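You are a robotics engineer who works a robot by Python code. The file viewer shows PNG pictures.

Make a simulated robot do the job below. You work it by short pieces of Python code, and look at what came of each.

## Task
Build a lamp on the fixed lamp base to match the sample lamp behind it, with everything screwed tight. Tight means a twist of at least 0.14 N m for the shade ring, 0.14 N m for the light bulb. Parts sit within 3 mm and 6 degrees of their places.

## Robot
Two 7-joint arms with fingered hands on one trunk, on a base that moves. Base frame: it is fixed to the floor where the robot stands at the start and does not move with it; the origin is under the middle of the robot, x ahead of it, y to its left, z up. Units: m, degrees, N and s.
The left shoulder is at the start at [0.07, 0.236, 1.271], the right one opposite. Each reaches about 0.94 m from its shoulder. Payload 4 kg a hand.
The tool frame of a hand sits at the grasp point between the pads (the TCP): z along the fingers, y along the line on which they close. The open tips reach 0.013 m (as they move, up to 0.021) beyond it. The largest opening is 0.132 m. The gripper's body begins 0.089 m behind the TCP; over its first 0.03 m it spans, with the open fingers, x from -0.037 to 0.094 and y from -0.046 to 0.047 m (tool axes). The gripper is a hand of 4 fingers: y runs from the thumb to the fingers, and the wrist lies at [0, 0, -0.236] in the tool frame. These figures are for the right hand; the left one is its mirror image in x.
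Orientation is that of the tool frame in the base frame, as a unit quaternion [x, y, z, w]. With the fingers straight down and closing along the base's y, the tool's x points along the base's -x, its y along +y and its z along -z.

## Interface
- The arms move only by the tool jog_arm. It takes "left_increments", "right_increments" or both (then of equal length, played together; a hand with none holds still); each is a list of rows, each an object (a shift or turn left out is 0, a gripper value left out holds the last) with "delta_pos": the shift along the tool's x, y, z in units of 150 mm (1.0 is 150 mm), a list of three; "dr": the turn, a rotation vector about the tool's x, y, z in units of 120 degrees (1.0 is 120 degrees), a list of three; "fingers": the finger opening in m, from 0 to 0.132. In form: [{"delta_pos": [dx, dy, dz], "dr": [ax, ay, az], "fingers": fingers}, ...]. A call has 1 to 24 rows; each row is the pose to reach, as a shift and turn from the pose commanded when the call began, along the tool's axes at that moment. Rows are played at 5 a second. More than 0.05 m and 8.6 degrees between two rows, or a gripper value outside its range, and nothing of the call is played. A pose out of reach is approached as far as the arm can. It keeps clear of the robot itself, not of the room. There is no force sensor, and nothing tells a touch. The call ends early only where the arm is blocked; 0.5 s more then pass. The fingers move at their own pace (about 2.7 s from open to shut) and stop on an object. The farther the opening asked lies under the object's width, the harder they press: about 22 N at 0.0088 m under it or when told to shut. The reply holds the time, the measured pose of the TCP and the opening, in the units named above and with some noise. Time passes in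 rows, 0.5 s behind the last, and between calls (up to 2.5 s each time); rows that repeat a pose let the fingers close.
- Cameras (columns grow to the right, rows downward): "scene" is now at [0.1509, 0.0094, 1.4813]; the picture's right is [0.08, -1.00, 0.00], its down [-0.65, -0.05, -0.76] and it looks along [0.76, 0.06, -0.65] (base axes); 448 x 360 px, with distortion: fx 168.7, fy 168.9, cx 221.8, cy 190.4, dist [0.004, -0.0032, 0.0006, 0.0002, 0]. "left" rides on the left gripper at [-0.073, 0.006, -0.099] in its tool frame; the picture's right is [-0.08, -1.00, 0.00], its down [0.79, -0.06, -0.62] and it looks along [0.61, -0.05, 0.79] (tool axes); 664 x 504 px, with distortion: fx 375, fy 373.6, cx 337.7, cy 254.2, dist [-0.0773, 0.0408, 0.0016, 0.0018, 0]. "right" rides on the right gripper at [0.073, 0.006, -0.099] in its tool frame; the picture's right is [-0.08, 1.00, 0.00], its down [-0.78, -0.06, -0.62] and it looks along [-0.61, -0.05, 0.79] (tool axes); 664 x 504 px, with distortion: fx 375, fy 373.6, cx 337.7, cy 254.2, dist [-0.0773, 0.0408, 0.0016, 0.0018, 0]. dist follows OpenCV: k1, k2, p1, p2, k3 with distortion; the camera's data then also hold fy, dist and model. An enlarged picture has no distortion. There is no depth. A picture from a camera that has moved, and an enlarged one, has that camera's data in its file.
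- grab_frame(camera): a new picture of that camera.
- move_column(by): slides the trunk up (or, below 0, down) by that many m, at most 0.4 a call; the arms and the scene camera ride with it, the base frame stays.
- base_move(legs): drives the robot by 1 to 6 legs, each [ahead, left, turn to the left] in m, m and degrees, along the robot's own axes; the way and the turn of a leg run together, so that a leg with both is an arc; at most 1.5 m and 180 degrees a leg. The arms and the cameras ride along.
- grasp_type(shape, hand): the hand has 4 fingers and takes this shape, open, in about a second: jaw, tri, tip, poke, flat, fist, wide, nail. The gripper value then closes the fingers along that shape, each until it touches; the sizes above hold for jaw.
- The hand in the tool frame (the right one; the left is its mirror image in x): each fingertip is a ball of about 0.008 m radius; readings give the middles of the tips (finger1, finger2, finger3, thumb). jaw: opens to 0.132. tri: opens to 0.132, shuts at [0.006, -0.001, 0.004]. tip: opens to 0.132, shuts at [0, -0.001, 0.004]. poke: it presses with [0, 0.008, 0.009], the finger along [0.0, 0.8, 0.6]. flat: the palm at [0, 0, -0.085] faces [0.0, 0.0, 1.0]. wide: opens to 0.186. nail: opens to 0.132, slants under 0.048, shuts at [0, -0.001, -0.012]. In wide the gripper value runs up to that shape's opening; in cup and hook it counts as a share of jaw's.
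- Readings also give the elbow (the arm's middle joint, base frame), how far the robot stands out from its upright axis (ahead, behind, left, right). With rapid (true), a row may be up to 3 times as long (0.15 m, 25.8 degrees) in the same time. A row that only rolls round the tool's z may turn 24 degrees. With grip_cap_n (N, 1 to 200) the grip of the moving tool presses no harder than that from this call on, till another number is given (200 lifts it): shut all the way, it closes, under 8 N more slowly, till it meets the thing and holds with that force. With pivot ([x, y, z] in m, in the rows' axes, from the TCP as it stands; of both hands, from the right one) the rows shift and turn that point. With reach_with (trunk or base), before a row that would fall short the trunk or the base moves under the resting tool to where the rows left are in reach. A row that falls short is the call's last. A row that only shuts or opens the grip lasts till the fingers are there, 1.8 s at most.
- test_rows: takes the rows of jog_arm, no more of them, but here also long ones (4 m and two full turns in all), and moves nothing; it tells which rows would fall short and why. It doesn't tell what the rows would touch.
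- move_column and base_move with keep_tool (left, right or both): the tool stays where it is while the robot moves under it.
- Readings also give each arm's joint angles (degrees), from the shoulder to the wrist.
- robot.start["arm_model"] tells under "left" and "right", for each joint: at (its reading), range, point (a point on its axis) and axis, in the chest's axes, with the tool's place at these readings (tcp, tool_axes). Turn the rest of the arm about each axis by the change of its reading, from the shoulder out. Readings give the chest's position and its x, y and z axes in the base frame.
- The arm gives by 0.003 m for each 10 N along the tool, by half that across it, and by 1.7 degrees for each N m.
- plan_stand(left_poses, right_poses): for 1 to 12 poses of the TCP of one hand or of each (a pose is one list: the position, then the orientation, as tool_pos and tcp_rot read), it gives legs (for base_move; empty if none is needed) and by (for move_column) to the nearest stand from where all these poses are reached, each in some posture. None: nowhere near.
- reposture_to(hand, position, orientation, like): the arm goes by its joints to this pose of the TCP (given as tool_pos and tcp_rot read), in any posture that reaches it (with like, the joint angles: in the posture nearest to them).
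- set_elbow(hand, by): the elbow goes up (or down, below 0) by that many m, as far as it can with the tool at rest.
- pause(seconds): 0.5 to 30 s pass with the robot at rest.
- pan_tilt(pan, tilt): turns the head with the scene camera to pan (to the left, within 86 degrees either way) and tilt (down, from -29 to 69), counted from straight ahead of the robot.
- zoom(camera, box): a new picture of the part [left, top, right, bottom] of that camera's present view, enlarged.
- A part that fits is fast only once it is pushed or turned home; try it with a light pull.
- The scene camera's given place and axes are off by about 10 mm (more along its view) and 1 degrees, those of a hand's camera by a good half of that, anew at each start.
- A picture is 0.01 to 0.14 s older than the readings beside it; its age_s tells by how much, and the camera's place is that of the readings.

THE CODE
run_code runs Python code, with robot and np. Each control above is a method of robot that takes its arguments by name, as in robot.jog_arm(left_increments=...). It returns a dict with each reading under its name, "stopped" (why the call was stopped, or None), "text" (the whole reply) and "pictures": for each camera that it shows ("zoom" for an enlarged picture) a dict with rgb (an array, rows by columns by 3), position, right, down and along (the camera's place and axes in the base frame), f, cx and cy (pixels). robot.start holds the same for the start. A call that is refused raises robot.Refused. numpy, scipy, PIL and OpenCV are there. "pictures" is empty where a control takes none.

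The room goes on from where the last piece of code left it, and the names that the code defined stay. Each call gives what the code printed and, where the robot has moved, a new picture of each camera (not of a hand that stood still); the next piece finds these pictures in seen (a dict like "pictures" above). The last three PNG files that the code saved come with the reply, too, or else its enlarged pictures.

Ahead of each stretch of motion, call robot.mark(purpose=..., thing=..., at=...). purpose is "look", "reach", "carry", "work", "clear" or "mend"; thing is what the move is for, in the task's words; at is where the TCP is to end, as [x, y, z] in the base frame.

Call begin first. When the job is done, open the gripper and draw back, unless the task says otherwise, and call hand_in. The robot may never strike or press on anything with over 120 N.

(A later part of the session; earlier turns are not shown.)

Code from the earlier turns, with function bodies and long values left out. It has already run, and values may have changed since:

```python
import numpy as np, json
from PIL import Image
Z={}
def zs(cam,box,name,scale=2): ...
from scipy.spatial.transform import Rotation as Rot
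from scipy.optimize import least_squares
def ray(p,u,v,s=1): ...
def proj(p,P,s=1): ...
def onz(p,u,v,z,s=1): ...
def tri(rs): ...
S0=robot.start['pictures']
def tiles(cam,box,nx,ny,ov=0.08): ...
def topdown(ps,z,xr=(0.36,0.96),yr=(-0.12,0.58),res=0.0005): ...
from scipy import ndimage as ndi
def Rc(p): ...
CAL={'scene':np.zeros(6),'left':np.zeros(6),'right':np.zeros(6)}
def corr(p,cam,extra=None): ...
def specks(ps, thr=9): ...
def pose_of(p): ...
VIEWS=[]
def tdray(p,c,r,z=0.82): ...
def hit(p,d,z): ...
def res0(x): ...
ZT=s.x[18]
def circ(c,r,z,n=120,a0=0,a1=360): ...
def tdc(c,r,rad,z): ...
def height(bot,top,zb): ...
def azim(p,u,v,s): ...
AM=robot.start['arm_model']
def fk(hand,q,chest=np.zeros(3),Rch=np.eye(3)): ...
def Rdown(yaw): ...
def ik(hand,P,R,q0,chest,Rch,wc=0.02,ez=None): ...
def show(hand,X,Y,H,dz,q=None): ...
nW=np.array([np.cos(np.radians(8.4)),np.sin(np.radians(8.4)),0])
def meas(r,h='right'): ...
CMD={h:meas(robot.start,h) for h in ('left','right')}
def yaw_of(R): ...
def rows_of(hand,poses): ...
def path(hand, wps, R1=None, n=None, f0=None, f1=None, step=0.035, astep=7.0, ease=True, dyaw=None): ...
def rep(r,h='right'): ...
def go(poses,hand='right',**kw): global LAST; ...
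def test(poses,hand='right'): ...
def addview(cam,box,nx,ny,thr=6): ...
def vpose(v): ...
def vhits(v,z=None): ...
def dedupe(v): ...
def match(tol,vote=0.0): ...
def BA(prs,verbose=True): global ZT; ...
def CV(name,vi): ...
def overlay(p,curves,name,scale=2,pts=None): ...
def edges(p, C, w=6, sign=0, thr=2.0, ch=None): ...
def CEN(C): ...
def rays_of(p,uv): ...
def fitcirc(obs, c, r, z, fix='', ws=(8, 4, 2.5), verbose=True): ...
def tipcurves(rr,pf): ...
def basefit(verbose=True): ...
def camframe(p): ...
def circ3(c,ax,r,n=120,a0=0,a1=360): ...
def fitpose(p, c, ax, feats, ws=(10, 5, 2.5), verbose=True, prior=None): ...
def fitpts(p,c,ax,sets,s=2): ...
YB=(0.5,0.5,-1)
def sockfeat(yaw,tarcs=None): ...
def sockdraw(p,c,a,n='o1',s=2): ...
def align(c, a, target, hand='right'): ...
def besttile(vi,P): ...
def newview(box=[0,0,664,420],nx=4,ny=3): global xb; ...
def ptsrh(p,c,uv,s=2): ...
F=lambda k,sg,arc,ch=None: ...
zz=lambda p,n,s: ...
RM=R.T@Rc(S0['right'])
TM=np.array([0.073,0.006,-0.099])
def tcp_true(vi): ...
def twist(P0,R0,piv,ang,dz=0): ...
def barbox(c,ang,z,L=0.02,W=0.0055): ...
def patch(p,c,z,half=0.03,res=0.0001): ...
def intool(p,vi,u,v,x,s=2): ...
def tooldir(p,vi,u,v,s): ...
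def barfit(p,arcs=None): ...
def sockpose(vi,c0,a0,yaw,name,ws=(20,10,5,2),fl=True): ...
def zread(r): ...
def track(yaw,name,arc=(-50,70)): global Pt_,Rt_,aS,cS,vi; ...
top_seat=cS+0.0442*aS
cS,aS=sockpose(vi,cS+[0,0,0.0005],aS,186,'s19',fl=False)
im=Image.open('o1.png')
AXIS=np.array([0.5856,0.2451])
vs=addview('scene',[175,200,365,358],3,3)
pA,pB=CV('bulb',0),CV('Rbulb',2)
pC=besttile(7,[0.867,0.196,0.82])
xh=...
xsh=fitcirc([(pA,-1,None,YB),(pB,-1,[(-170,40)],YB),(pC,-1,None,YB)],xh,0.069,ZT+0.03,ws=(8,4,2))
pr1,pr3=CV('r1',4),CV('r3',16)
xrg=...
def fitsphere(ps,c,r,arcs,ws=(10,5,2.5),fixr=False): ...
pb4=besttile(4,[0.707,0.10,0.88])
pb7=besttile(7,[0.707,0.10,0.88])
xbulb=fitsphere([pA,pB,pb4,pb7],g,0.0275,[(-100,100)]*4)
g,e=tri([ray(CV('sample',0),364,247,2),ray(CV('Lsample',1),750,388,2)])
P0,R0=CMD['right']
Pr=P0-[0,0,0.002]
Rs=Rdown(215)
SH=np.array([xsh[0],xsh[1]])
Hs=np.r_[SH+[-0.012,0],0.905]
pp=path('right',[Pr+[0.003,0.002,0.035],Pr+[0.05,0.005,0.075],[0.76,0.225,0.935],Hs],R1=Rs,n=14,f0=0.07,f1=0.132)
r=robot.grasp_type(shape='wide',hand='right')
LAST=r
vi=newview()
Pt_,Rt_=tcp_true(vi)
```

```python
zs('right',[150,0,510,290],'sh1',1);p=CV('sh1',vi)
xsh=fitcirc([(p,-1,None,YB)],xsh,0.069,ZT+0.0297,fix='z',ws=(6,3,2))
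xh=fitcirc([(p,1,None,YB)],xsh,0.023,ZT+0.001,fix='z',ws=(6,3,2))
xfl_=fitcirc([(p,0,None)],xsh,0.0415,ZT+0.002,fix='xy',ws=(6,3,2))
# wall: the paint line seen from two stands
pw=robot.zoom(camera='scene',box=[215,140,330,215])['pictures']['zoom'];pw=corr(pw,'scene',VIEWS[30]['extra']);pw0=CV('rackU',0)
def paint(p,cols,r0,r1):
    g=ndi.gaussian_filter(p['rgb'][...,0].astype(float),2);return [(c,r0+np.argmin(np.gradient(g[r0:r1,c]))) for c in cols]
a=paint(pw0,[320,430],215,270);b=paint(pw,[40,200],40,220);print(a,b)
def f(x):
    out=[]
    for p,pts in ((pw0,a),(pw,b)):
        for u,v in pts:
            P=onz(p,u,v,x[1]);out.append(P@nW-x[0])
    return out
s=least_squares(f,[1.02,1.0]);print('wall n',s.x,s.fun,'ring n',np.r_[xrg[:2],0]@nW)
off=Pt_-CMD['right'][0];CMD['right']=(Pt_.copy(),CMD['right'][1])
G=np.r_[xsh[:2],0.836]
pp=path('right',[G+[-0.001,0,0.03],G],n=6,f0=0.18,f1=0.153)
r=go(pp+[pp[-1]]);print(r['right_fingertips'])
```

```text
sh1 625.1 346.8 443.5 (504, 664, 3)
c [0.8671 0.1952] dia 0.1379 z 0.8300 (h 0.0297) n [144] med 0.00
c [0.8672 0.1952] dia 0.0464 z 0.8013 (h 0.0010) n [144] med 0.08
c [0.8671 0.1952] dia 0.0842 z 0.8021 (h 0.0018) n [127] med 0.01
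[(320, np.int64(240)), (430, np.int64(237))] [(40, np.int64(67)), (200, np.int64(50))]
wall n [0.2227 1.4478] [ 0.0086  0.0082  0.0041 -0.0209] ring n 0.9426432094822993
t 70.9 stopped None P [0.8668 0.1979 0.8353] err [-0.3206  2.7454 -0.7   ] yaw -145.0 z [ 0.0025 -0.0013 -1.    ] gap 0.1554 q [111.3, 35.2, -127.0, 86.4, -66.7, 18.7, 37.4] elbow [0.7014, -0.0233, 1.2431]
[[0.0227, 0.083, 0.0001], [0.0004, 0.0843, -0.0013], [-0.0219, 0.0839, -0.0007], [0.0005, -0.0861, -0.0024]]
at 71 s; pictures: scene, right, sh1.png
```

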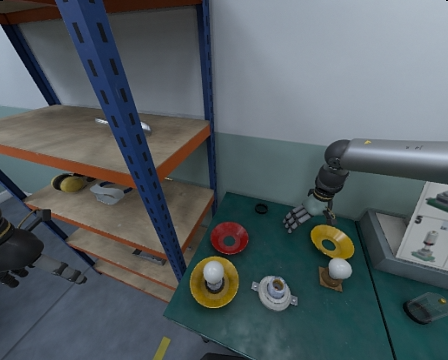

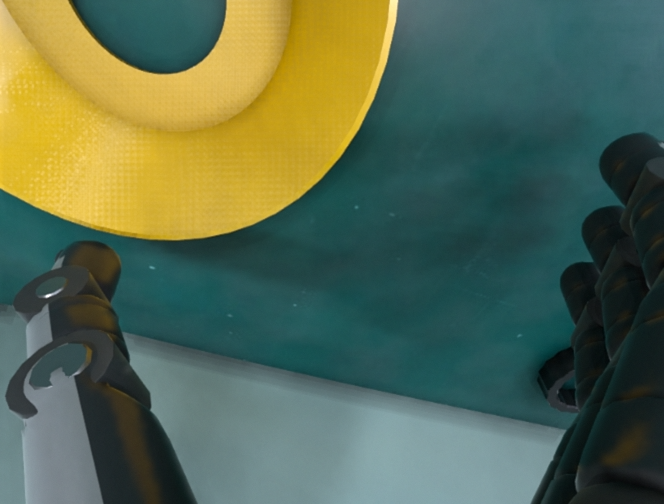

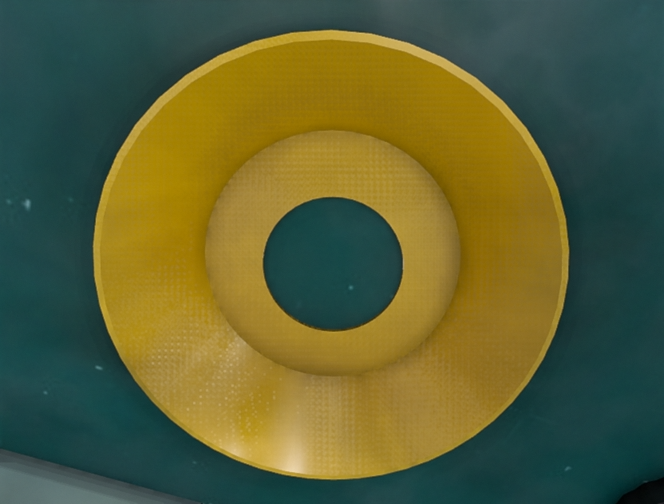

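```python
print(r['text'])
vs=addview('scene',[175,200,365,358],3,3);dedupe(vs);vsi=len(VIEWS)-1;vi=newview();Pt_,Rt_=tcp_true(vi);print(Pt_)
zs('scene',[275,190,375,300],'m1',2);pm=CV('m1',vsi)
zs('right',[0,0,420,260],'m2',1);pm2=CV('m2',vi)
g=onz(corr(dict(S0['right'],**VIEWS[vi]['pose']),'right',VIEWS[vi]['extra']),172,240,ZT+0.03);print(g)
```

```text
time: 70.9
left_tool_pos: [0.31, 0.7268, 0.9599]
left_tcp_rot: [-0.199, 0.98, -0.001, -0.001]
left_finger_gap: 0.1316
left_shape: jaw
left_fingertips: [[-0.0226, 0.0739, 0.0055], [-0.0003, 0.0738, 0.0047], [0.0231, 0.0746, 0.0049], [-0.0001, -0.076, 0.0045]]
left_joint angles: [24.5, 125.6, -18.5, 140.6, -69.7, 27.3, -137.8]
left_elbow: [0.0231, 0.7107, 1.3375]
right_tool_pos: [0.8668, 0.1979, 0.8353]
right_tcp_rot: [-0.301, 0.954, -0.001, 0.001]
right_finger_gap: 0.1554
right_shape: wide
right_fingertips: [[0.0227, 0.083, 0.0001], [0.0004, 0.0843, -0.0013], [-0.0219, 0.0839, -0.0007], [0.0005, -0.0861, -0.0024]]
right_joint angles: [111.3, 35.2, -127.0, 86.4, -66.7, 18.7, 37.4]
right_elbow: [0.7014, -0.0233, 1.2431]
right joints allow a turn about the tool's z of: [140.0, -210.0]
trunk travel left (down, up): [-0.63, 0.31]
robot x, y, heading: [0.2151, 0.2205, 23.1]
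stands out: [0.649, 0.288, 0.609, 0.499]
chest position: [0.2154, 0.2229, 1.151]
chest axes: [[0.9207, 0.3904, -0.0027], [-0.3904, 0.9207, -0.0006], [0.0022, 0.0016, 1.0]]
head pan, tilt: [4.5, 40.1]
scene 307 specks; view 32
right 45 specks; view 33
view 33 extra [-0.   -0.78  0.03  0.99 -0.37 -0.08] matches 8 ZT 0.8003 base [0.5856 0.2451] cal [-3.1 -0.4  2.6 -5.4  7.4  6.7]
[0.8677 0.1951 0.8347]
m1 550.7 -112.6 1.6 (358, 448, 3)
m2 569.3 535.5 406.8 (504, 664, 3)
[0.8979 0.1464 0.8303]
at 71 s; pictures: m1.png, m2.png
```

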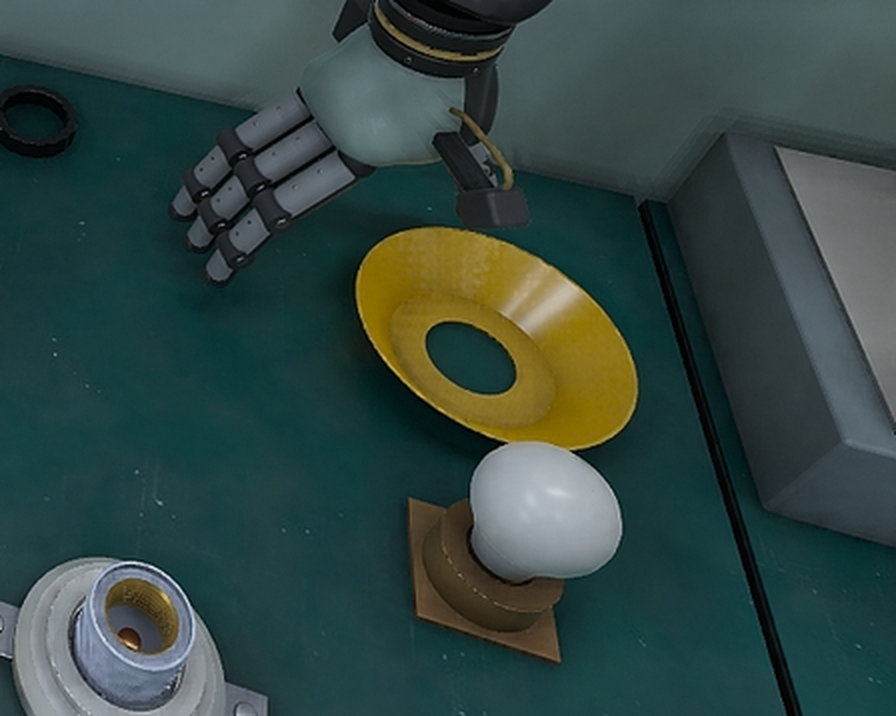

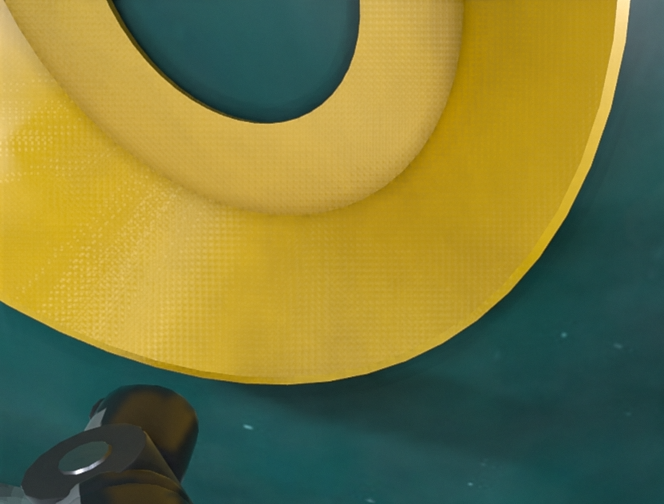

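```python
c0=onz(pm,471,358,ZT+0.001,2);print(c0)
cH,aH=fitpts(pm,c0,np.array([0,0,1.]),[(0.069,0.0297,[(356,275),(435,227),(637,390),(575,450),(545,262),(420,395)]),(0.0232,0.001,[(426,343),(517,375),(455,321),(490,395)])])
SF=lambda:[(0.069,0.0297,-1,[(0,360)],YB),(0.0232,0.001,1,[(0,360)],YB)]
cH,aH=fitpose([pm,pm2],cH,aH,[SF(),SF()],ws=(20,10,5,2.5))
cs=[circ3(cH+0.0297*aH,aH,0.069),circ3(cH+0.001*aH,aH,0.0232),circ3(cH+0.002*aH,aH,0.042)]
overlay(pm,cs,'o1',2);overlay(pm2,cs,'o2',1)
print('h',cH[2]-ZT)
fitsphere([pm],xbulb[:3],0.0273,[(-100,100)],fixr=True)
```

```text
[0.8384 0.1105 0.8013]
pts fit [0.8378 0.1114 0.8012] [-0.0024 -0.0188  0.9998] tilt 1.1 rms 0.45
c [0.8376 0.1116 0.8012] axis [-0.0049 -0.0162  0.9999] tilt 1.0 n [138, 144, 54, 52] med 0.22
h 0.0008943707121654709
sphere [0.7074 0.1021 0.8756] h 0.0752 dia 0.0546 [80] med 0.01
at 71 s; pictures: o1.png, o2.png
```

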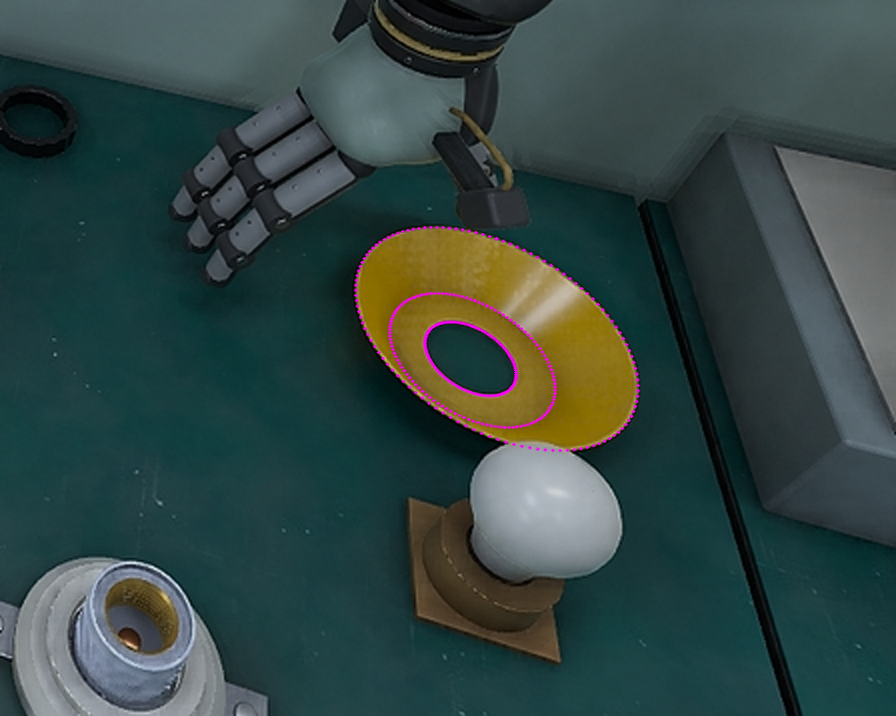

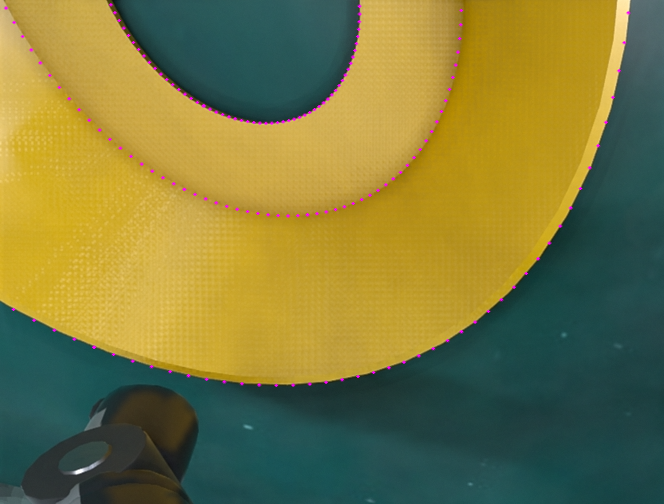

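```python
print('box corner',onz(pm,763,510,ZT,2),onz(pm,668,205,ZT,2))
P0=Pt_.copy();CMD['right']=(P0,CMD['right'][1]);Rs=Rdown(221)
G=np.r_[cH[:2]+0.03*aH[:2]*0,0.829]+0.001*Rs[:,1]
robot.mark(purpose='mend',thing='yellow lamp shade (slid away; reach for its new place)',at=[float(x) for x in G])
pp=path('right',[P0+[0,0,0.016],0.5*(P0+G)+[0,0,0.032],G+[0,0.002,0.026],G+[0,0,0.018]],R1=Rs,n=8,f1=0.156)
print(test(pp))
r=go(pp);print(r['right_fingertips'])
vi=newview();Pt_,Rt_=tcp_true(vi);print('tcp',Pt_,'defl',(Pt_-CMD['right'][0])*1000)
zs('right',[40,0,640,400],'sh2',1);p=CV('sh2',vi)
xsh=fitcirc([(p,-1,None,YB)],cH,0.069,ZT+0.0297,fix='z',ws=(10,5,2));xh=fitcirc([(p,1,None,YB)],xsh,0.0232,ZT+0.001,fix='z',ws=(6,3,2))
print('rim in tool',Rt_.T@(np.r_[xsh[:2],xsh[3]]-Pt_))
```

```text
box corner [ 0.8125 -0.0235  0.8003] [1.0186 0.0056 0.8003]
every row is in reach
right fingertips at the last pose, as now bent (base frame): [[0.763, 0.162, 0.849], [0.78, 0.178, 0.85], [0.798, 0.193, 0.85], [0.891, 0.05, 0.852]]
t 73.6 stopped None P [0.8345 0.1142 0.8489] err [-2.4749  1.8848  1.9   ] yaw -139.1 z [ 0.0037  0.0014 -1.    ] gap 0.1545 q [118.8, 49.1, -130.5, 100.4, -68.7, 14.6, 29.7] elbow [0.6703, -0.1086, 1.2509]
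[[0.0233, 0.0865, -0.002], [0.0008, 0.086, -0.0017], [-0.0227, 0.0854, -0.0017], [-0.0007, -0.0875, -0.0031]]
right 31 specks; view 34
view 34 extra [ 0.09 -0.48 -0.11  0.43  0.43  0.25] matches 5 ZT 0.8003 base [0.5856 0.2451] cal [-3.1 -0.4  2.6 -5.4  7.5  6.6]
tcp [0.8356 0.1139 0.8487] defl [-1.3608  1.5508  1.7357]
sh2 399.9 331.3 285.8 (504, 664, 3)
c [0.8373 0.1116] dia 0.1376 z 0.8300 (h 0.0297) n [131] med 0.00
c [0.8374 0.1117] dia 0.0463 z 0.8013 (h 0.0010) n [144] med 0.09
rim in tool [ 0.0003 -0.0027  0.0187]
at 74 s; pictures: scene, right, sh2.png
```

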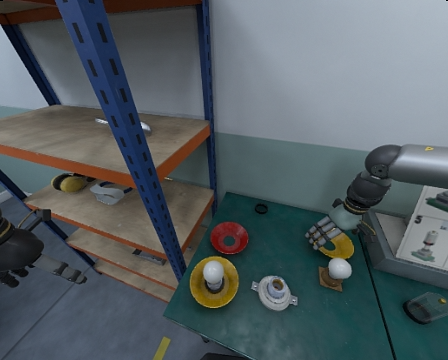

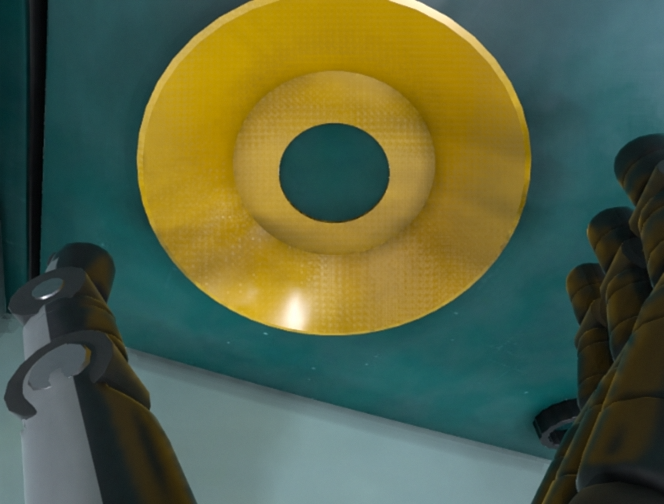

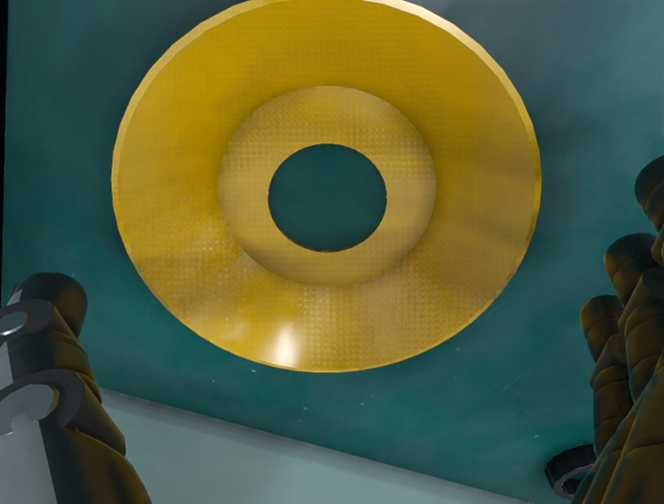

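```python
P0,R0=CMD['right'];G=P0+R0@np.array([0.0003,-0.0017,0.0198])
robot.mark(purpose='reach',thing='yellow lamp shade',at=[float(x) for x in G])
pp=path('right',[G],n=4,f1=0.15)+[(G,R0,0.0)]
r=go(pp,grip_cap_n=6);print(r['right_fingertips'])
vi=newview();Pt_,Rt_=tcp_true(vi);print('tcp',Pt_,'defl',(Pt_-CMD['right'][0])*1000)
zs('right',[20,0,660,440],'sh3',1);p=CV('sh3',vi)
SF=lambda y:[(0.069,0.0297,-1,[(y+125,y+235),(y+40,y+75),(y-70,y-35)],YB),(0.0232,0.001,1,[(0,360)],YB),(0.0421,0.0018,0,[(0,360)])]
cH,aH=fitpose(p,np.r_[xsh[:2],ZT],np.array([0,0,1.]),SF(221),ws=(10,5,2.5));print('h',cH[2]-ZT)
shc=lambda c,a:[circ3(c+0.0297*a,a,0.069),circ3(c+0.001*a,a,0.0232),circ3(c+0.0018*a,a,0.0421)]
overlay(p,shc(cH,aH),'sh3',2)
```

```text
t 76.1 stopped None P [0.8363 0.113  0.8286] err [-1.5638  2.1647  1.4   ] yaw -139.1 z [ 0.0037  0.0014 -1.    ] gap 0.1324 q [114.3, 50.2, -127.5, 99.3, -69.1, 11.9, 28.5] elbow [0.6772, -0.114, 1.2328]
[[0.0229, 0.0728, 0.0053], [0.0006, 0.077, 0.0045], [-0.0235, 0.0731, 0.0053], [-0.0002, -0.078, 0.0027]]
right 25 specks; view 35
view 35 extra [0. 0. 0. 0. 0. 0.] matches 0 ZT 0.8003 base [0.5856 0.2451] cal [-3.1 -0.4  2.6 -5.4  7.5  6.6]
tcp [0.8368 0.1115 0.8284] defl [-1.0291  0.6863  1.2385]
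sh3 375.2 331.1 268.1 (504, 664, 3)
c [0.8371 0.1123 0.8008] axis [0.0028 0.0056 1.    ] tilt 0.4 n [72, 144, 121] med 0.09
h 0.00047971831036108803
at 76 s; pictures: scene, right, sh3.png
```

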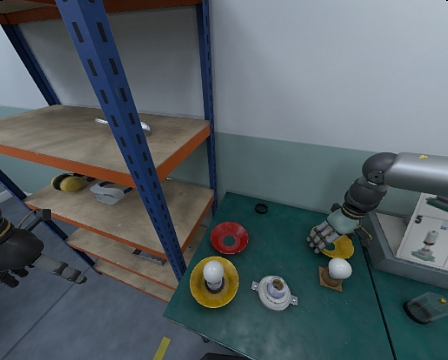

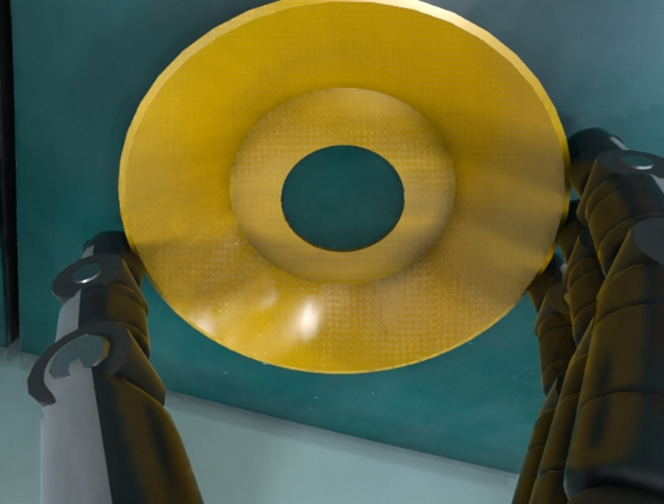

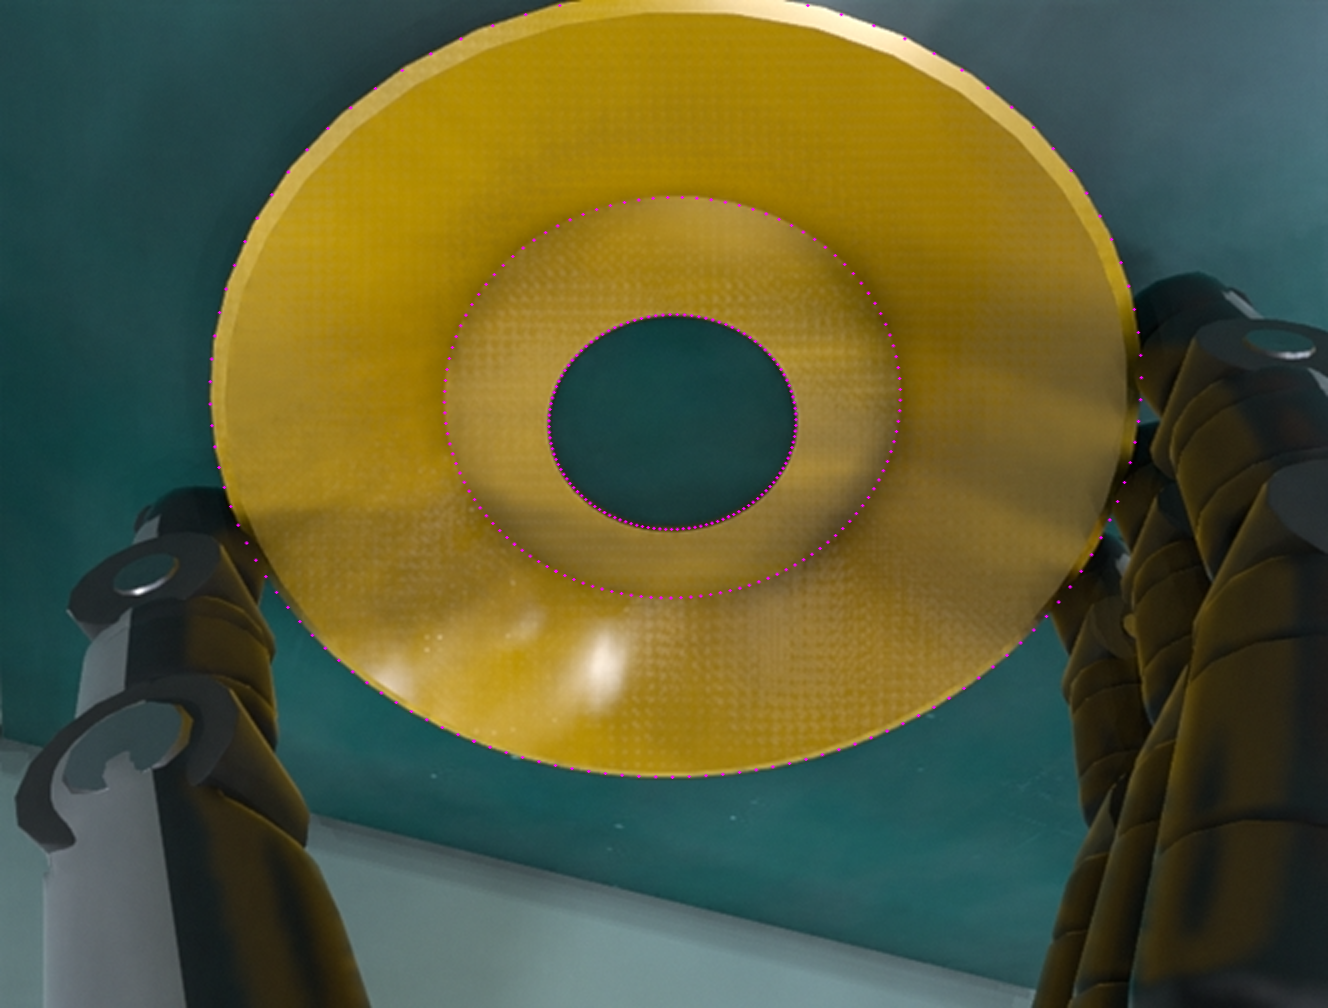

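```python
P0,R0=CMD['right']
robot.mark(purpose='carry',thing='yellow lamp shade',at=[float(AXIS[0]),float(AXIS[1]),0.858])
r=go(path('right',[P0+[0,0.003,0.022]],n=4));print(r['right_fingertips'])
def toolcam(p):
    # the picture with its camera placed in the tool frame
    c=CAL['right'];q=dict(p);q['position']=TM+RM@c[:3];R2=RM@Rot.from_rotvec(c[3:]).as_matrix();q['right'],q['down'],q['along']=R2.T
    F_=Rdown(180)   # tool frame drawn as if the hand pointed down with yaw 180 at the origin
    for k in ('position','right','down','along'): q[k]=F_@q[k]
    return q
FT=Rdown(180)
def shade_in_hand(c0,a0,name):
    zs('right',[20,0,660,440],name,1);p=toolcam(Z[name])
    c,a=fitpose(p,c0,a0,SF(180),ws=(16,8,4,2.5));overlay(p,shc(c,a),name,1);return c,a
cT,aT=shade_in_hand(np.array([0,0,-0.028]),np.array([0,0,1.]),'sh4')
```

```text
t 77.4 stopped None P [0.8367 0.1164 0.8513] err [-1.1638  2.5647  2.1   ] yaw -139.1 z [ 0.0037  0.0014 -1.    ] gap 0.1246 q [116.4, 50.0, -126.3, 99.6, -71.7, 13.6, 28.7] elbow [0.6738, -0.1103, 1.2436]
[[0.0231, 0.0664, 0.006], [-0.0002, 0.0694, 0.006], [-0.0225, 0.066, 0.007], [0.0002, -0.0682, 0.0055]]
sh4 375.2 331.1 268.1 (504, 664, 3)
c [ 0.0012 -0.0001 -0.0245] axis [-0.0963 -0.1336  0.9863] tilt 9.5 n [3, 40, 93] med 0.36
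at 78 s; pictures: scene, right, sh4.png
```

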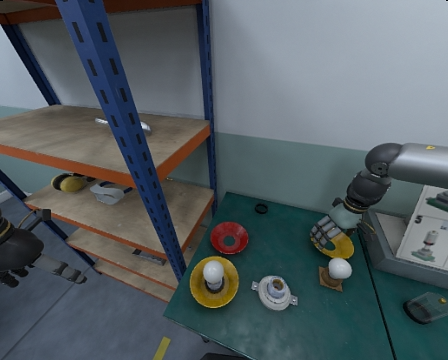

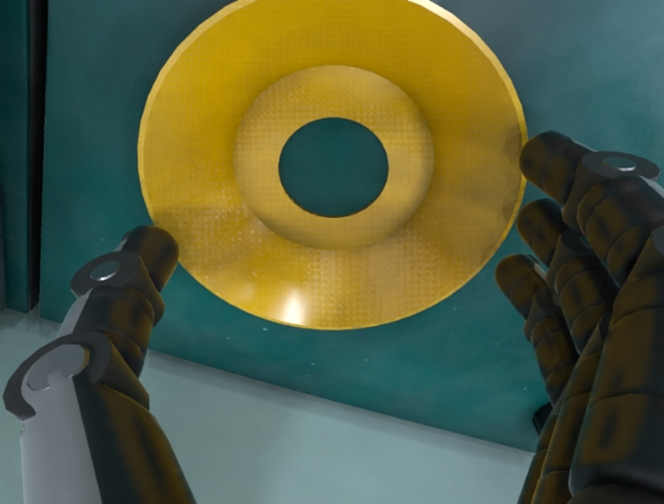

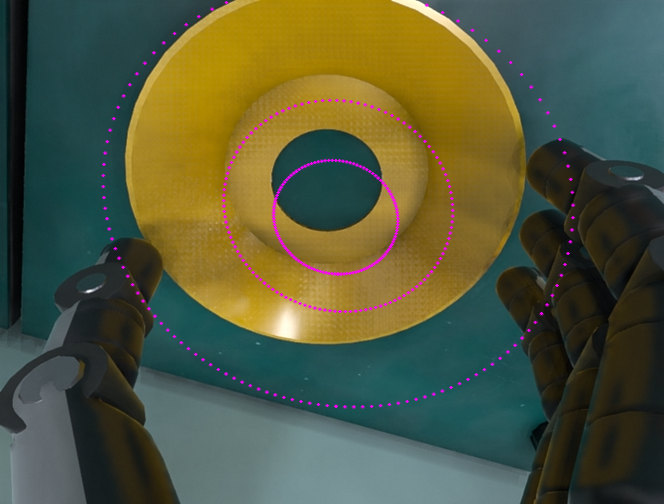

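```python
p=toolcam(Z['sh4']);g=onz(p,327,180,ZT-0.8508+0.001,1);print(g)
cT,aT=fitpose(p,g,np.array([0,0,1.]),SF(180),ws=(12,8,4,2.5));print('shade in tool',FT.T@cT)
P0,R0=CMD['right'];d=FT.T@cT;G=P0+R0@np.array([d[0],d[1]+0.0005,d[2]-0.0275])
print(G)
robot.mark(purpose='mend',thing='yellow lamp shade (slipped off; grip it again)',at=[float(x) for x in G])
pp=[(P0,R0,0.154)]+path('right',[G],n=4,f1=0.152)+[(G,R0,0.0)]*5
r=go(pp,grip_cap_n=8);print(r['right_fingertips'])
cT,aT=shade_in_hand(np.array([0,0,-0.0275]),np.array([0,0,1.]),'sh4')
```

```text
[-0.0036 -0.0024 -0.0495]
c [-0.0018 -0.0028 -0.0507] axis [ 0.011  -0.0002  0.9999] tilt 0.6 n [72, 144, 130] med 0.08
shade in tool [ 0.0018 -0.0028  0.0507]
[0.838  0.1109 0.826 ]
t 82.7 stopped None P [0.8355 0.1139 0.8296] err [-2.5268  2.9518  3.6028] yaw -139.1 z [ 0.0115 -0.0021 -0.9999] gap 0.1279 q [113.9, 50.2, -126.7, 99.3, -69.7, 11.4, 28.6] elbow [0.6757, -0.1087, 1.2301]
[[0.0228, 0.0691, 0.0042], [0.0001, 0.0734, 0.0053], [-0.0231, 0.0684, 0.005], [-0.0002, -0.079, 0.0013]]
sh4 375.2 331.1 268.1 (504, 664, 3)
c [-0.0004 -0.0013 -0.0282] axis [ 0.0141 -0.0196  0.9997] tilt 1.4 n [71, 144, 123] med 0.09
at 83 s; pictures: scene, right, sh4.png
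```

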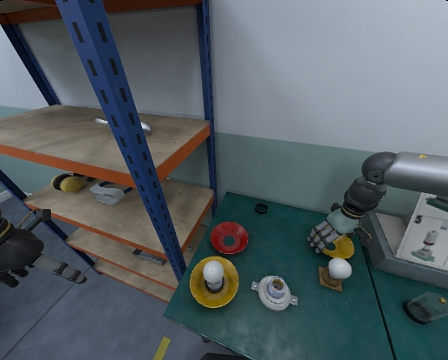

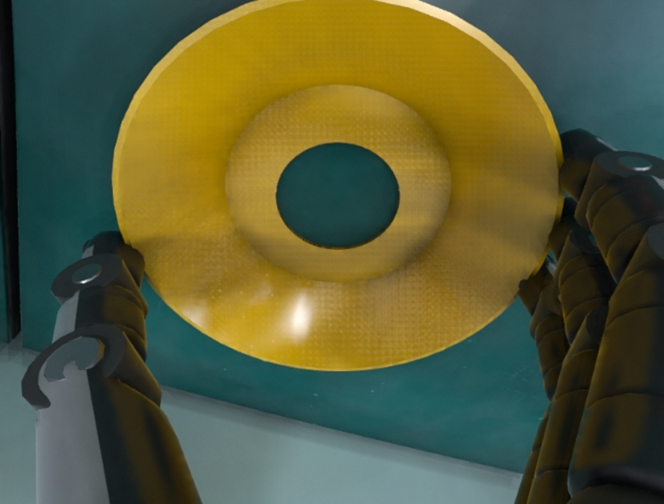

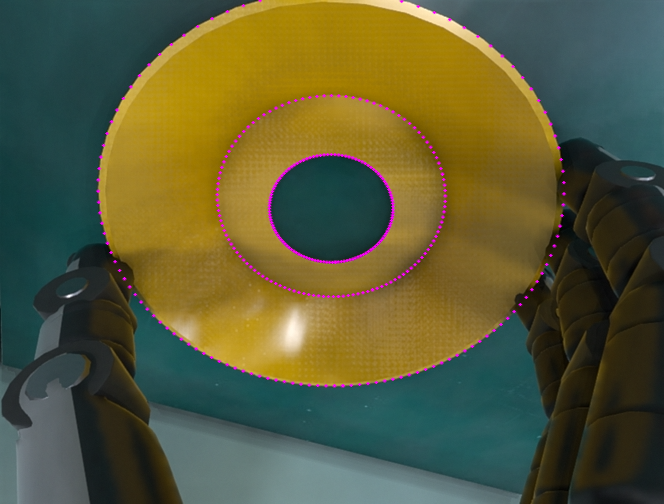

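```python
P0,R0=CMD['right']
robot.mark(purpose='carry',thing='yellow lamp shade',at=[float(AXIS[0]),float(AXIS[1]),0.858])
r=go([(P0+[0,0,d],R0,None) for d in (0.003,0.007,0.012)]);print(r['right_fingertips'])
cT,aT=shade_in_hand(cT-[0,0,0.002],aT,'sh4')
```

```text
t 83.8 stopped None P [0.837  0.1135 0.8397] err [-1.0268  2.5518  1.7028] yaw -139.1 z [ 0.0063  0.0002 -1.    ] gap 0.1233 q [114.9, 50.4, -126.2, 99.5, -71.0, 12.3, 28.4] elbow [0.6747, -0.1103, 1.2354]
[[0.0225, 0.0638, 0.0054], [-0.0001, 0.0695, 0.0072], [-0.0228, 0.0628, 0.0066], [-0.0002, -0.0667, 0.0066]]
sh4 375.2 331.1 268.1 (504, 664, 3)
c [-0.0012 -0.0026 -0.0344] axis [ 0.0234 -0.1273  0.9916] tilt 7.4 n [72, 144, 124] med 0.10
at 84 s; pictures: scene, right, sh4.png
```

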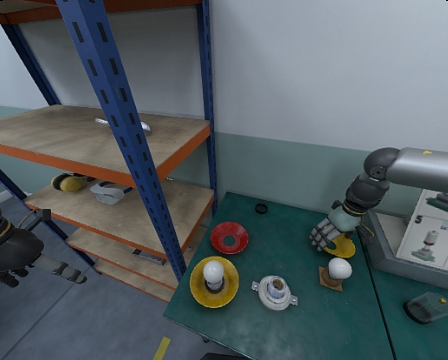

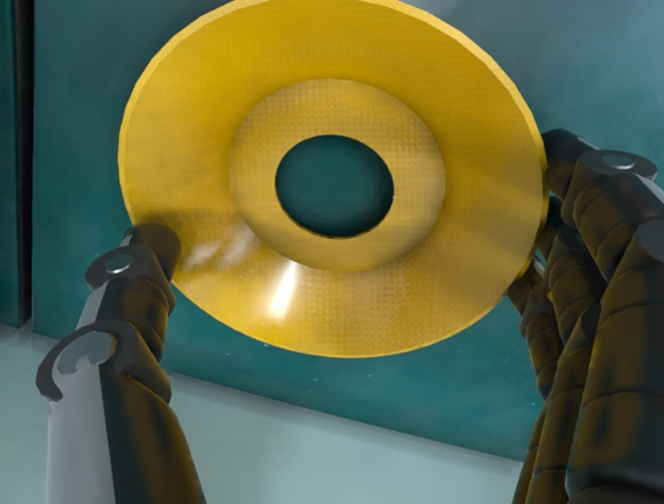

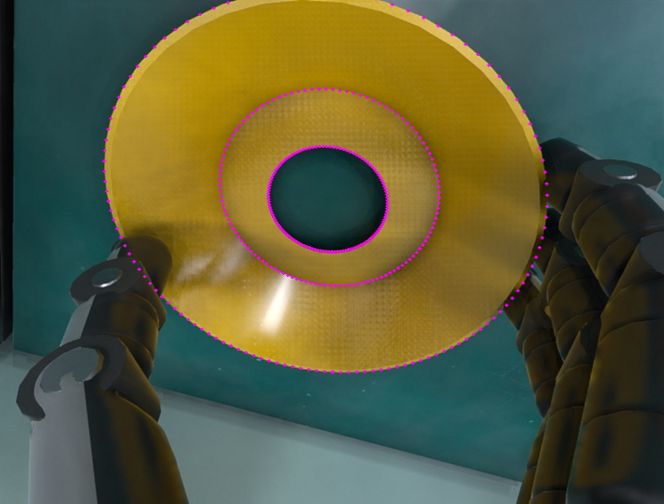

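```python
def wallpose(c,z0,psi,tilt=43,s=0.011):
    er=np.array([np.cos(np.radians(psi)),np.sin(np.radians(psi)),0]);up=np.array([0,0,1.]);t=np.radians(tilt)
    w=np.r_[c[:2],z0]+er*(0.068-s*0.68)+up*(0.029-s*0.733)
    z=-(np.sin(t)*er+np.cos(t)*up);y=-np.cos(t)*er+np.sin(t)*up;R=np.stack([np.cross(y,z),y,z],1)
    return w-0.0045*z+0.001*y,R
ch=np.array([0.2148,0.223,1.151]);Rch=Rot.from_euler('z',23,degrees=True).as_matrix();rg=np.array(AM['right']['range'])
qc=np.array(LAST['right_joint angles'])
for nm,c,z0,psis in [('pick',np.array([0.838,0.111]),ZT,range(60,300,20)),('place',AXIS,ZT+0.05,range(-80,100,20)),('place',AXIS,ZT+0.05,range(180,280,20))]:
    for psi in psis:
        P,R=wallpose(c,z0,psi);best=None
        for j7 in (-120,0,120):
            q0_=qc.copy();q0_[6]=j7;q,e,pts=ik('right',P,R,q0_,ch,Rch,wc=0.05);ea=np.degrees(Rot.from_matrix(fk('right',q,ch,Rch)[1]@R.T).magnitude())
            if best is None or e+ea*0.005<best[0]-1e-4: best=(e+ea*0.005,q,pts)
        print(nm,psi,'err %.4f'%best[0],best[1].round(0),'elbow',best[2][3].round(2),'wrist',best[2][5].round(2))
```

```text
pick 60 err 0.0425 [  75.    1.  -16.    2.  -24. -115.  166.] elbow [0.68 0.17 1.09] wrist [0.98 0.32 0.98]
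pick 80 err 0.0533 [ 105.    3. -147.   68.  -84.   32. -100.] elbow [0.68 0.16 1.22] wrist [0.84 0.31 1.01]
pick 100 err 0.0012 [ 107.   -1. -147.   76.  -84.   24. -107.] elbow [0.67 0.18 1.23] wrist [0.8  0.33 1.  ]
pick 120 err 0.0000 [ 114.    1. -147.   99.  -76.   10. -104.] elbow [0.67 0.17 1.27] wrist [0.73 0.3  1.  ]
pick 140 err 0.0000 [ 117.    6. -145.  117.  -74.   -8. -107.] elbow [0.67 0.14 1.29] wrist [0.67 0.25 1.  ]
pick 160 err 0.0000 [ 118.   15. -147.  131.  -74.  -29. -117.] elbow [0.68 0.09 1.29] wrist [0.63 0.19 1.  ]
pick 180 err 0.0000 [ 112.   46. -138.  139.  -75.  -52. -154.] elbow [ 0.69 -0.09  1.23] wrist [0.61 0.11 1.  ]
pick 200 err 0.0000 [ 20.  87. -42. 140. -39. -48. 120.] elbow [ 0.54 -0.27  1.12] wrist [0.63 0.03 1.  ]
pick 220 err 0.0000 [ 26. 100. -56. 132. -18. -20.  93.] elbow [ 0.5  -0.29  1.19] wrist [ 0.67 -0.03  1.  ]
pick 240 err 0.0000 [ 27.  99. -54. 120. -21.   6.  75.] elbow [ 0.51 -0.29  1.19] wrist [ 0.73 -0.08  1.  ]
pick 260 err 0.0000 [ 27.  89. -43. 103. -42.  25.  52.] elbow [ 0.53 -0.28  1.14] wrist [ 0.8  -0.11  1.  ]
pick 280 err 0.0000 [ 83.  76. -96.  82. -60.  40.  26.] elbow [ 0.6  -0.23  1.13] wrist [ 0.88 -0.11  1.  ]
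place -80 err 0.0003 [ 79.  93. -91. 144. -44.  11.  64.] elbow [ 0.52 -0.28  1.15] wrist [0.62 0.02 1.05]
place -60 err 0.0000 [ 72.  80. -78. 130. -57.  25.  48.] elbow [ 0.58 -0.25  1.13] wrist [0.7  0.05 1.05]
place -40 err 0.0000 [  96.   66. -103.  117.  -62.   37.   30.] elbow [ 0.64 -0.18  1.16] wrist [0.76 0.1  1.05]
place -20 err 0.0000 [ 106.   48. -118.  105.  -63.   49.   12.] elbow [ 0.69 -0.09  1.21] wrist [0.8  0.17 1.05]
place 0 err 0.0000 [ 112.   28. -130.   94.  -64.   60.   -6.] elbow [0.7  0.02 1.25] wrist [0.81 0.25 1.05]
place 20 err 0.0000 [ 115.   10. -140.   87.  -64.   68.  -24.] elbow [0.68 0.12 1.28] wrist [0.8  0.32 1.05]
place 40 err 0.0000 [ 117.   -6. -146.   84.  -64.   72.  -40.] elbow [0.64 0.21 1.29] wrist [0.76 0.39 1.05]
place 60 err 0.0000 [ 120.  -18. -146.   84.  -67.   70.  -54.] elbow [0.59 0.26 1.29] wrist [0.7  0.44 1.05]
place 80 err 0.0000 [ 121.  -23. -139.   88.  -75.   60.  -66.] elbow [0.56 0.28 1.29] wrist [0.62 0.47 1.05]
place 180 err 0.0591 [ 125.  -23. -108.  144.  -84.    3.  -85.] elbow [0.54 0.28 1.32] wrist [0.39 0.29 1.06]
place 200 err 0.1107 [ -12.    6.  -31.  144.  -84. -115.  109.] elbow [ 0.33 -0.01  0.81] wrist [0.41 0.23 0.97]
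place 220 err 0.1772 [  -1.   24.  -50.  144.  -84. -113.  120.] elbow [ 0.43 -0.07  0.82] wrist [0.38 0.2  0.94]
place 240 err 0.1531 [ 116.   98. -147.  144.  -27.  -12.   76.] elbow [ 0.49 -0.29  1.11] wrist [0.59 0.02 0.98]
place 260 err 0.0780 [ 134.  103. -147.  144.  -47.    2.   71.] elbow [ 0.48 -0.29  1.09] wrist [0.61 0.01 1.02]
at 84 s; pictures: none, as the robot has not moved
```

```python
P0,R0=CMD['right']
robot.mark(purpose='mend',thing='yellow lamp shade (thumb slid over its rim; ease it flat)',at=[float(x) for x in P0-[0,0,0.006]])
r=go([(P0-[0,0,0.003],R0,0.126),(P0-[0,0,0.006],R0,0.134),(P0-[0,0,0.006],R0,0.156)]);print(r['right_fingertips'])
Pm,Rm=meas(r)
cT,aT=shade_in_hand(np.array([-0.001,-0.002,-0.033]),np.array([0,0,1.]),'sh4')
print('shade now',Pm+Rm@FT.T@cT)
def rollrows(P0,R0,pts,angs,fs):
    return [{'delta_pos':[float(x) for x in R0.T@(np.array(P)-P0)/0.15],'dr':[0,0,float(a/120)],**({} if f is None else {'fingers':float(f)})} for P,a,f in zip(pts,angs,fs)]
P0,R0=CMD['right']
rows=rollrows(P0,R0,[P0+[0,0,0.01*k] for k in range(1,9)],[-20*k for k in range(1,9)],[None]*8)
print(robot.test_rows(right_increments=rows)['text'])
```

```text
t 85.5 stopped None P [0.8352 0.1135 0.8343] err [-2.8268  2.5518  2.3028] yaw -139.2 z [ 0.0056  0.0021 -1.    ] gap 0.156 q [114.2, 50.5, -126.3, 99.3, -70.4, 11.9, 28.3] elbow [0.6772, -0.1115, 1.231]
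[[0.0232, 0.0858, -0.0016], [-0.0005, 0.0863, -0.0019], [-0.0231, 0.0863, -0.0023], [-0.0004, -0.0875, -0.0034]]
sh4 375.2 331.1 268.1 (504, 664, 3)
c [-0.0003 -0.002  -0.0332] axis [ 0.0114 -0.0016  0.9999] tilt 0.7 n [72, 144, 122] med 0.09
shade now [0.8365 0.1119 0.8011]
every row is in reach
right fingertips at the last pose, as now bent (base frame): [[0.888, 0.041, 0.916], [0.867, 0.032, 0.916], [0.845, 0.024, 0.916], [0.805, 0.195, 0.918]]
at 85 s; pictures: scene, right, sh4.png
```

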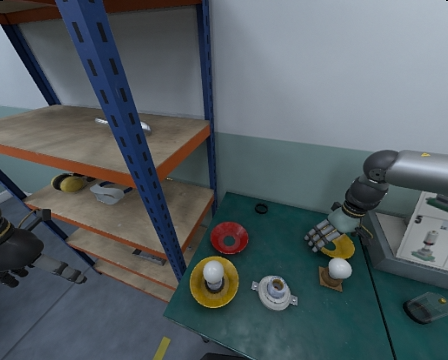

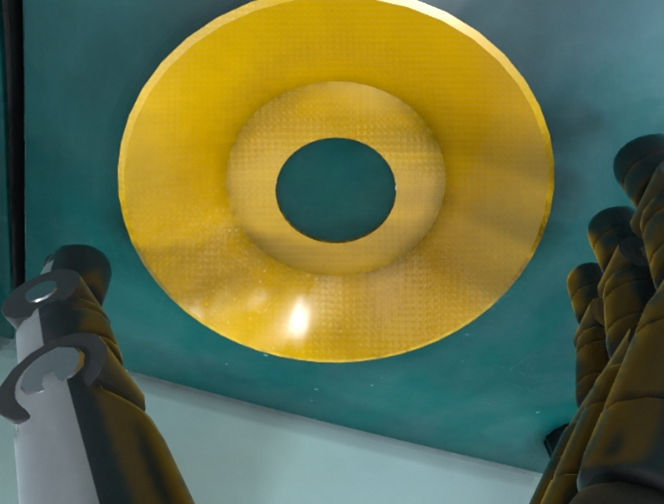

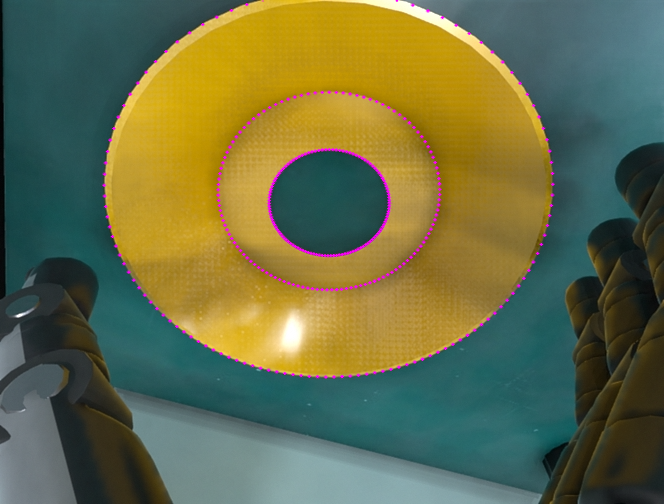

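```python
SHC=np.array([0.837,0.1113]);PSI=132
Gw,Rw=wallpose(SHC,ZT,PSI);Hw=Gw-0.032*Rw[:,2]
P0,R0=CMD['right'];OFF=np.array([-0.0015,0.002,0.0017])   # true minus commanded here
way=path('right',[P0+[0,0,0.04],[0.832,0.14,0.915],[0.815,0.165,0.915]],n=11)
angs=[0,0,-6,-20,-40,-62,-84,-106,-126,-142,-152];fs=[0.156,0.15]+[0.018]*9
rows=rollrows(P0,R0,[w[0] for w in way],angs,fs)
R1=R0@Rot.from_euler('z',angs[-1],degrees=True).as_matrix()
robot.mark(purpose='mend',thing='yellow lamp shade (grip anew by its wall)',at=[float(x) for x in Gw])
r=robot.jog_arm(right_increments=rows,grip_cap_n=200);LAST=r;CMD['right']=(way[-1][0],R1);rep(r)
pp=path('right',[Hw-OFF+[0,0,0.03]-0.012*Rw[:,2],Hw-OFF],R1=Rw,f1=0.018,n=10)
print(test(pp))
```

```text
Traceback (most recent call last):
  File "code76", line 10, in <module>
    r=robot.jog_arm(right_increments=rows,grip_cap_n=200);LAST=r;CMD['right']=(way[-1][0],R1);rep(r)
Refused: row 4 steps farther than a row can; nothing moved
at 85 s; pictures: scene
```

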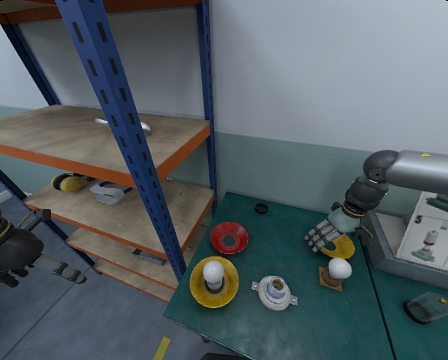

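```python
PSI=128;Gw,Rw=wallpose(SHC,ZT,PSI);Hw=Gw-0.032*Rw[:,2]
def Rpt(yaw,tilt):
    return Rdown(yaw)@Rot.from_euler('x',tilt,degrees=True).as_matrix()
print(np.degrees(Rot.from_matrix(Rpt(PSI-90,-43).T@Rw).magnitude()))
P0,R0=CMD['right'];n=22
way=path('right',[P0+[0,0,0.045],[0.828,0.14,0.918],[0.795,0.175,0.905],Hw-OFF+[-0.004,0.005,0.018],Hw-OFF],n=n,ease=False)
sm=lambda t:np.clip(t,0,1)**2*(3-2*np.clip(t,0,1))
k=np.arange(1,n+1);yw=221+(PSI+270-221)*(0.6*sm((k-2)/17)+0.4*np.clip((k-2)/17,0,1));tl=-43*sm((k-9)/12)
fs=[0.156,0.156]+[0.018]*(n-2)
pp=[(w[0],Rpt(a,b),f) for w,a,b,f in zip(way,yw,tl,fs)]
for q_ in pp[::3]: print(q_[0],round(yaw_of(q_[1])),q_[1][:,2])
print(test(pp))
```

```text
4.7208267274649415e-15
[0.838  0.1109 0.8422] -139 [ 0.  0. -1.]
[0.838  0.1109 0.8704] -127 [ 0.  0. -1.]
[0.8359 0.1184 0.8986] -96 [ 0.  0. -1.]
[0.8286 0.1388 0.9179] -57 [-0.0124 -0.008  -0.9999]
[0.8109 0.1612 0.9136] -17 [-0.0576 -0.1846 -0.9811]
[0.793  0.1761 0.9024] 17 [ 0.1301 -0.4321 -0.8924]
[0.7833 0.1807 0.8744] 38 [ 0.3942 -0.5046 -0.7681]
[0.7864 0.176  0.8469] 38 [ 0.4199 -0.5374 -0.7314]
every row is in reach
right fingertips at the last pose, as now bent (base frame): [[0.84, 0.144, 0.909], [0.822, 0.129, 0.909], [0.804, 0.115, 0.909], [0.744, 0.231, 0.792]]
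at 85 s; pictures: scene
```

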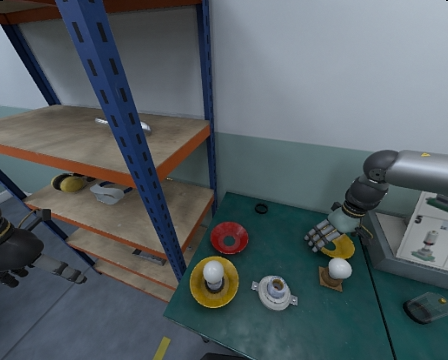

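```python
robot.mark(purpose='mend',thing='yellow lamp shade (grip anew by its wall)',at=[float(x) for x in Gw])
r=go(pp,rapid=True,grip_cap_n=200);print(r['right_fingertips'])
vi=newview([0,0,664,504]);Pt_,Rt_=tcp_true(vi);print('tcp',Pt_,'defl',(Pt_-CMD['right'][0])*1000,np.degrees(Rot.from_matrix(Rt_@CMD['right'][1].T).as_rotvec()))
zs('right',[150,0,664,390],'sh5',1);p=CV('sh5',vi)
overlay(p,shc(np.r_[SHC,ZT],np.array([0,0,1.])),'sh5',2)
```

```text
t 90.2 stopped None P [0.7857 0.1791 0.8479] err [-0.6648  3.07    0.9633] yaw 38.0 z [ 0.422  -0.5359 -0.7313] gap 0.0178 q [119.4, 1.0, -143.5, 109.0, -75.9, 6.7, -102.5] elbow [0.6533, 0.1667, 1.2989]
[[0.0243, 0.0166, 0.0047], [0.0003, 0.0172, 0.0047], [-0.0229, 0.0169, 0.0047], [-0.0001, -0.0187, 0.0045]]
right 93 specks; view 36
view 36 extra [ 0.26 -0.72  0.2   1.19 -0.56 -0.48] matches 94 ZT 0.8002 base [0.5856 0.2451] cal [-3.  -0.6  2.8 -5.3  7.4  6.7]
tcp [0.7859 0.1783 0.8483] defl [-0.4342  2.3164  1.3239] [ 0.2853 -0.0984  0.0274]
sh5 465.4 244.4 330.2 (504, 664, 3)
at 90 s; pictures: scene, right, sh5.png
```

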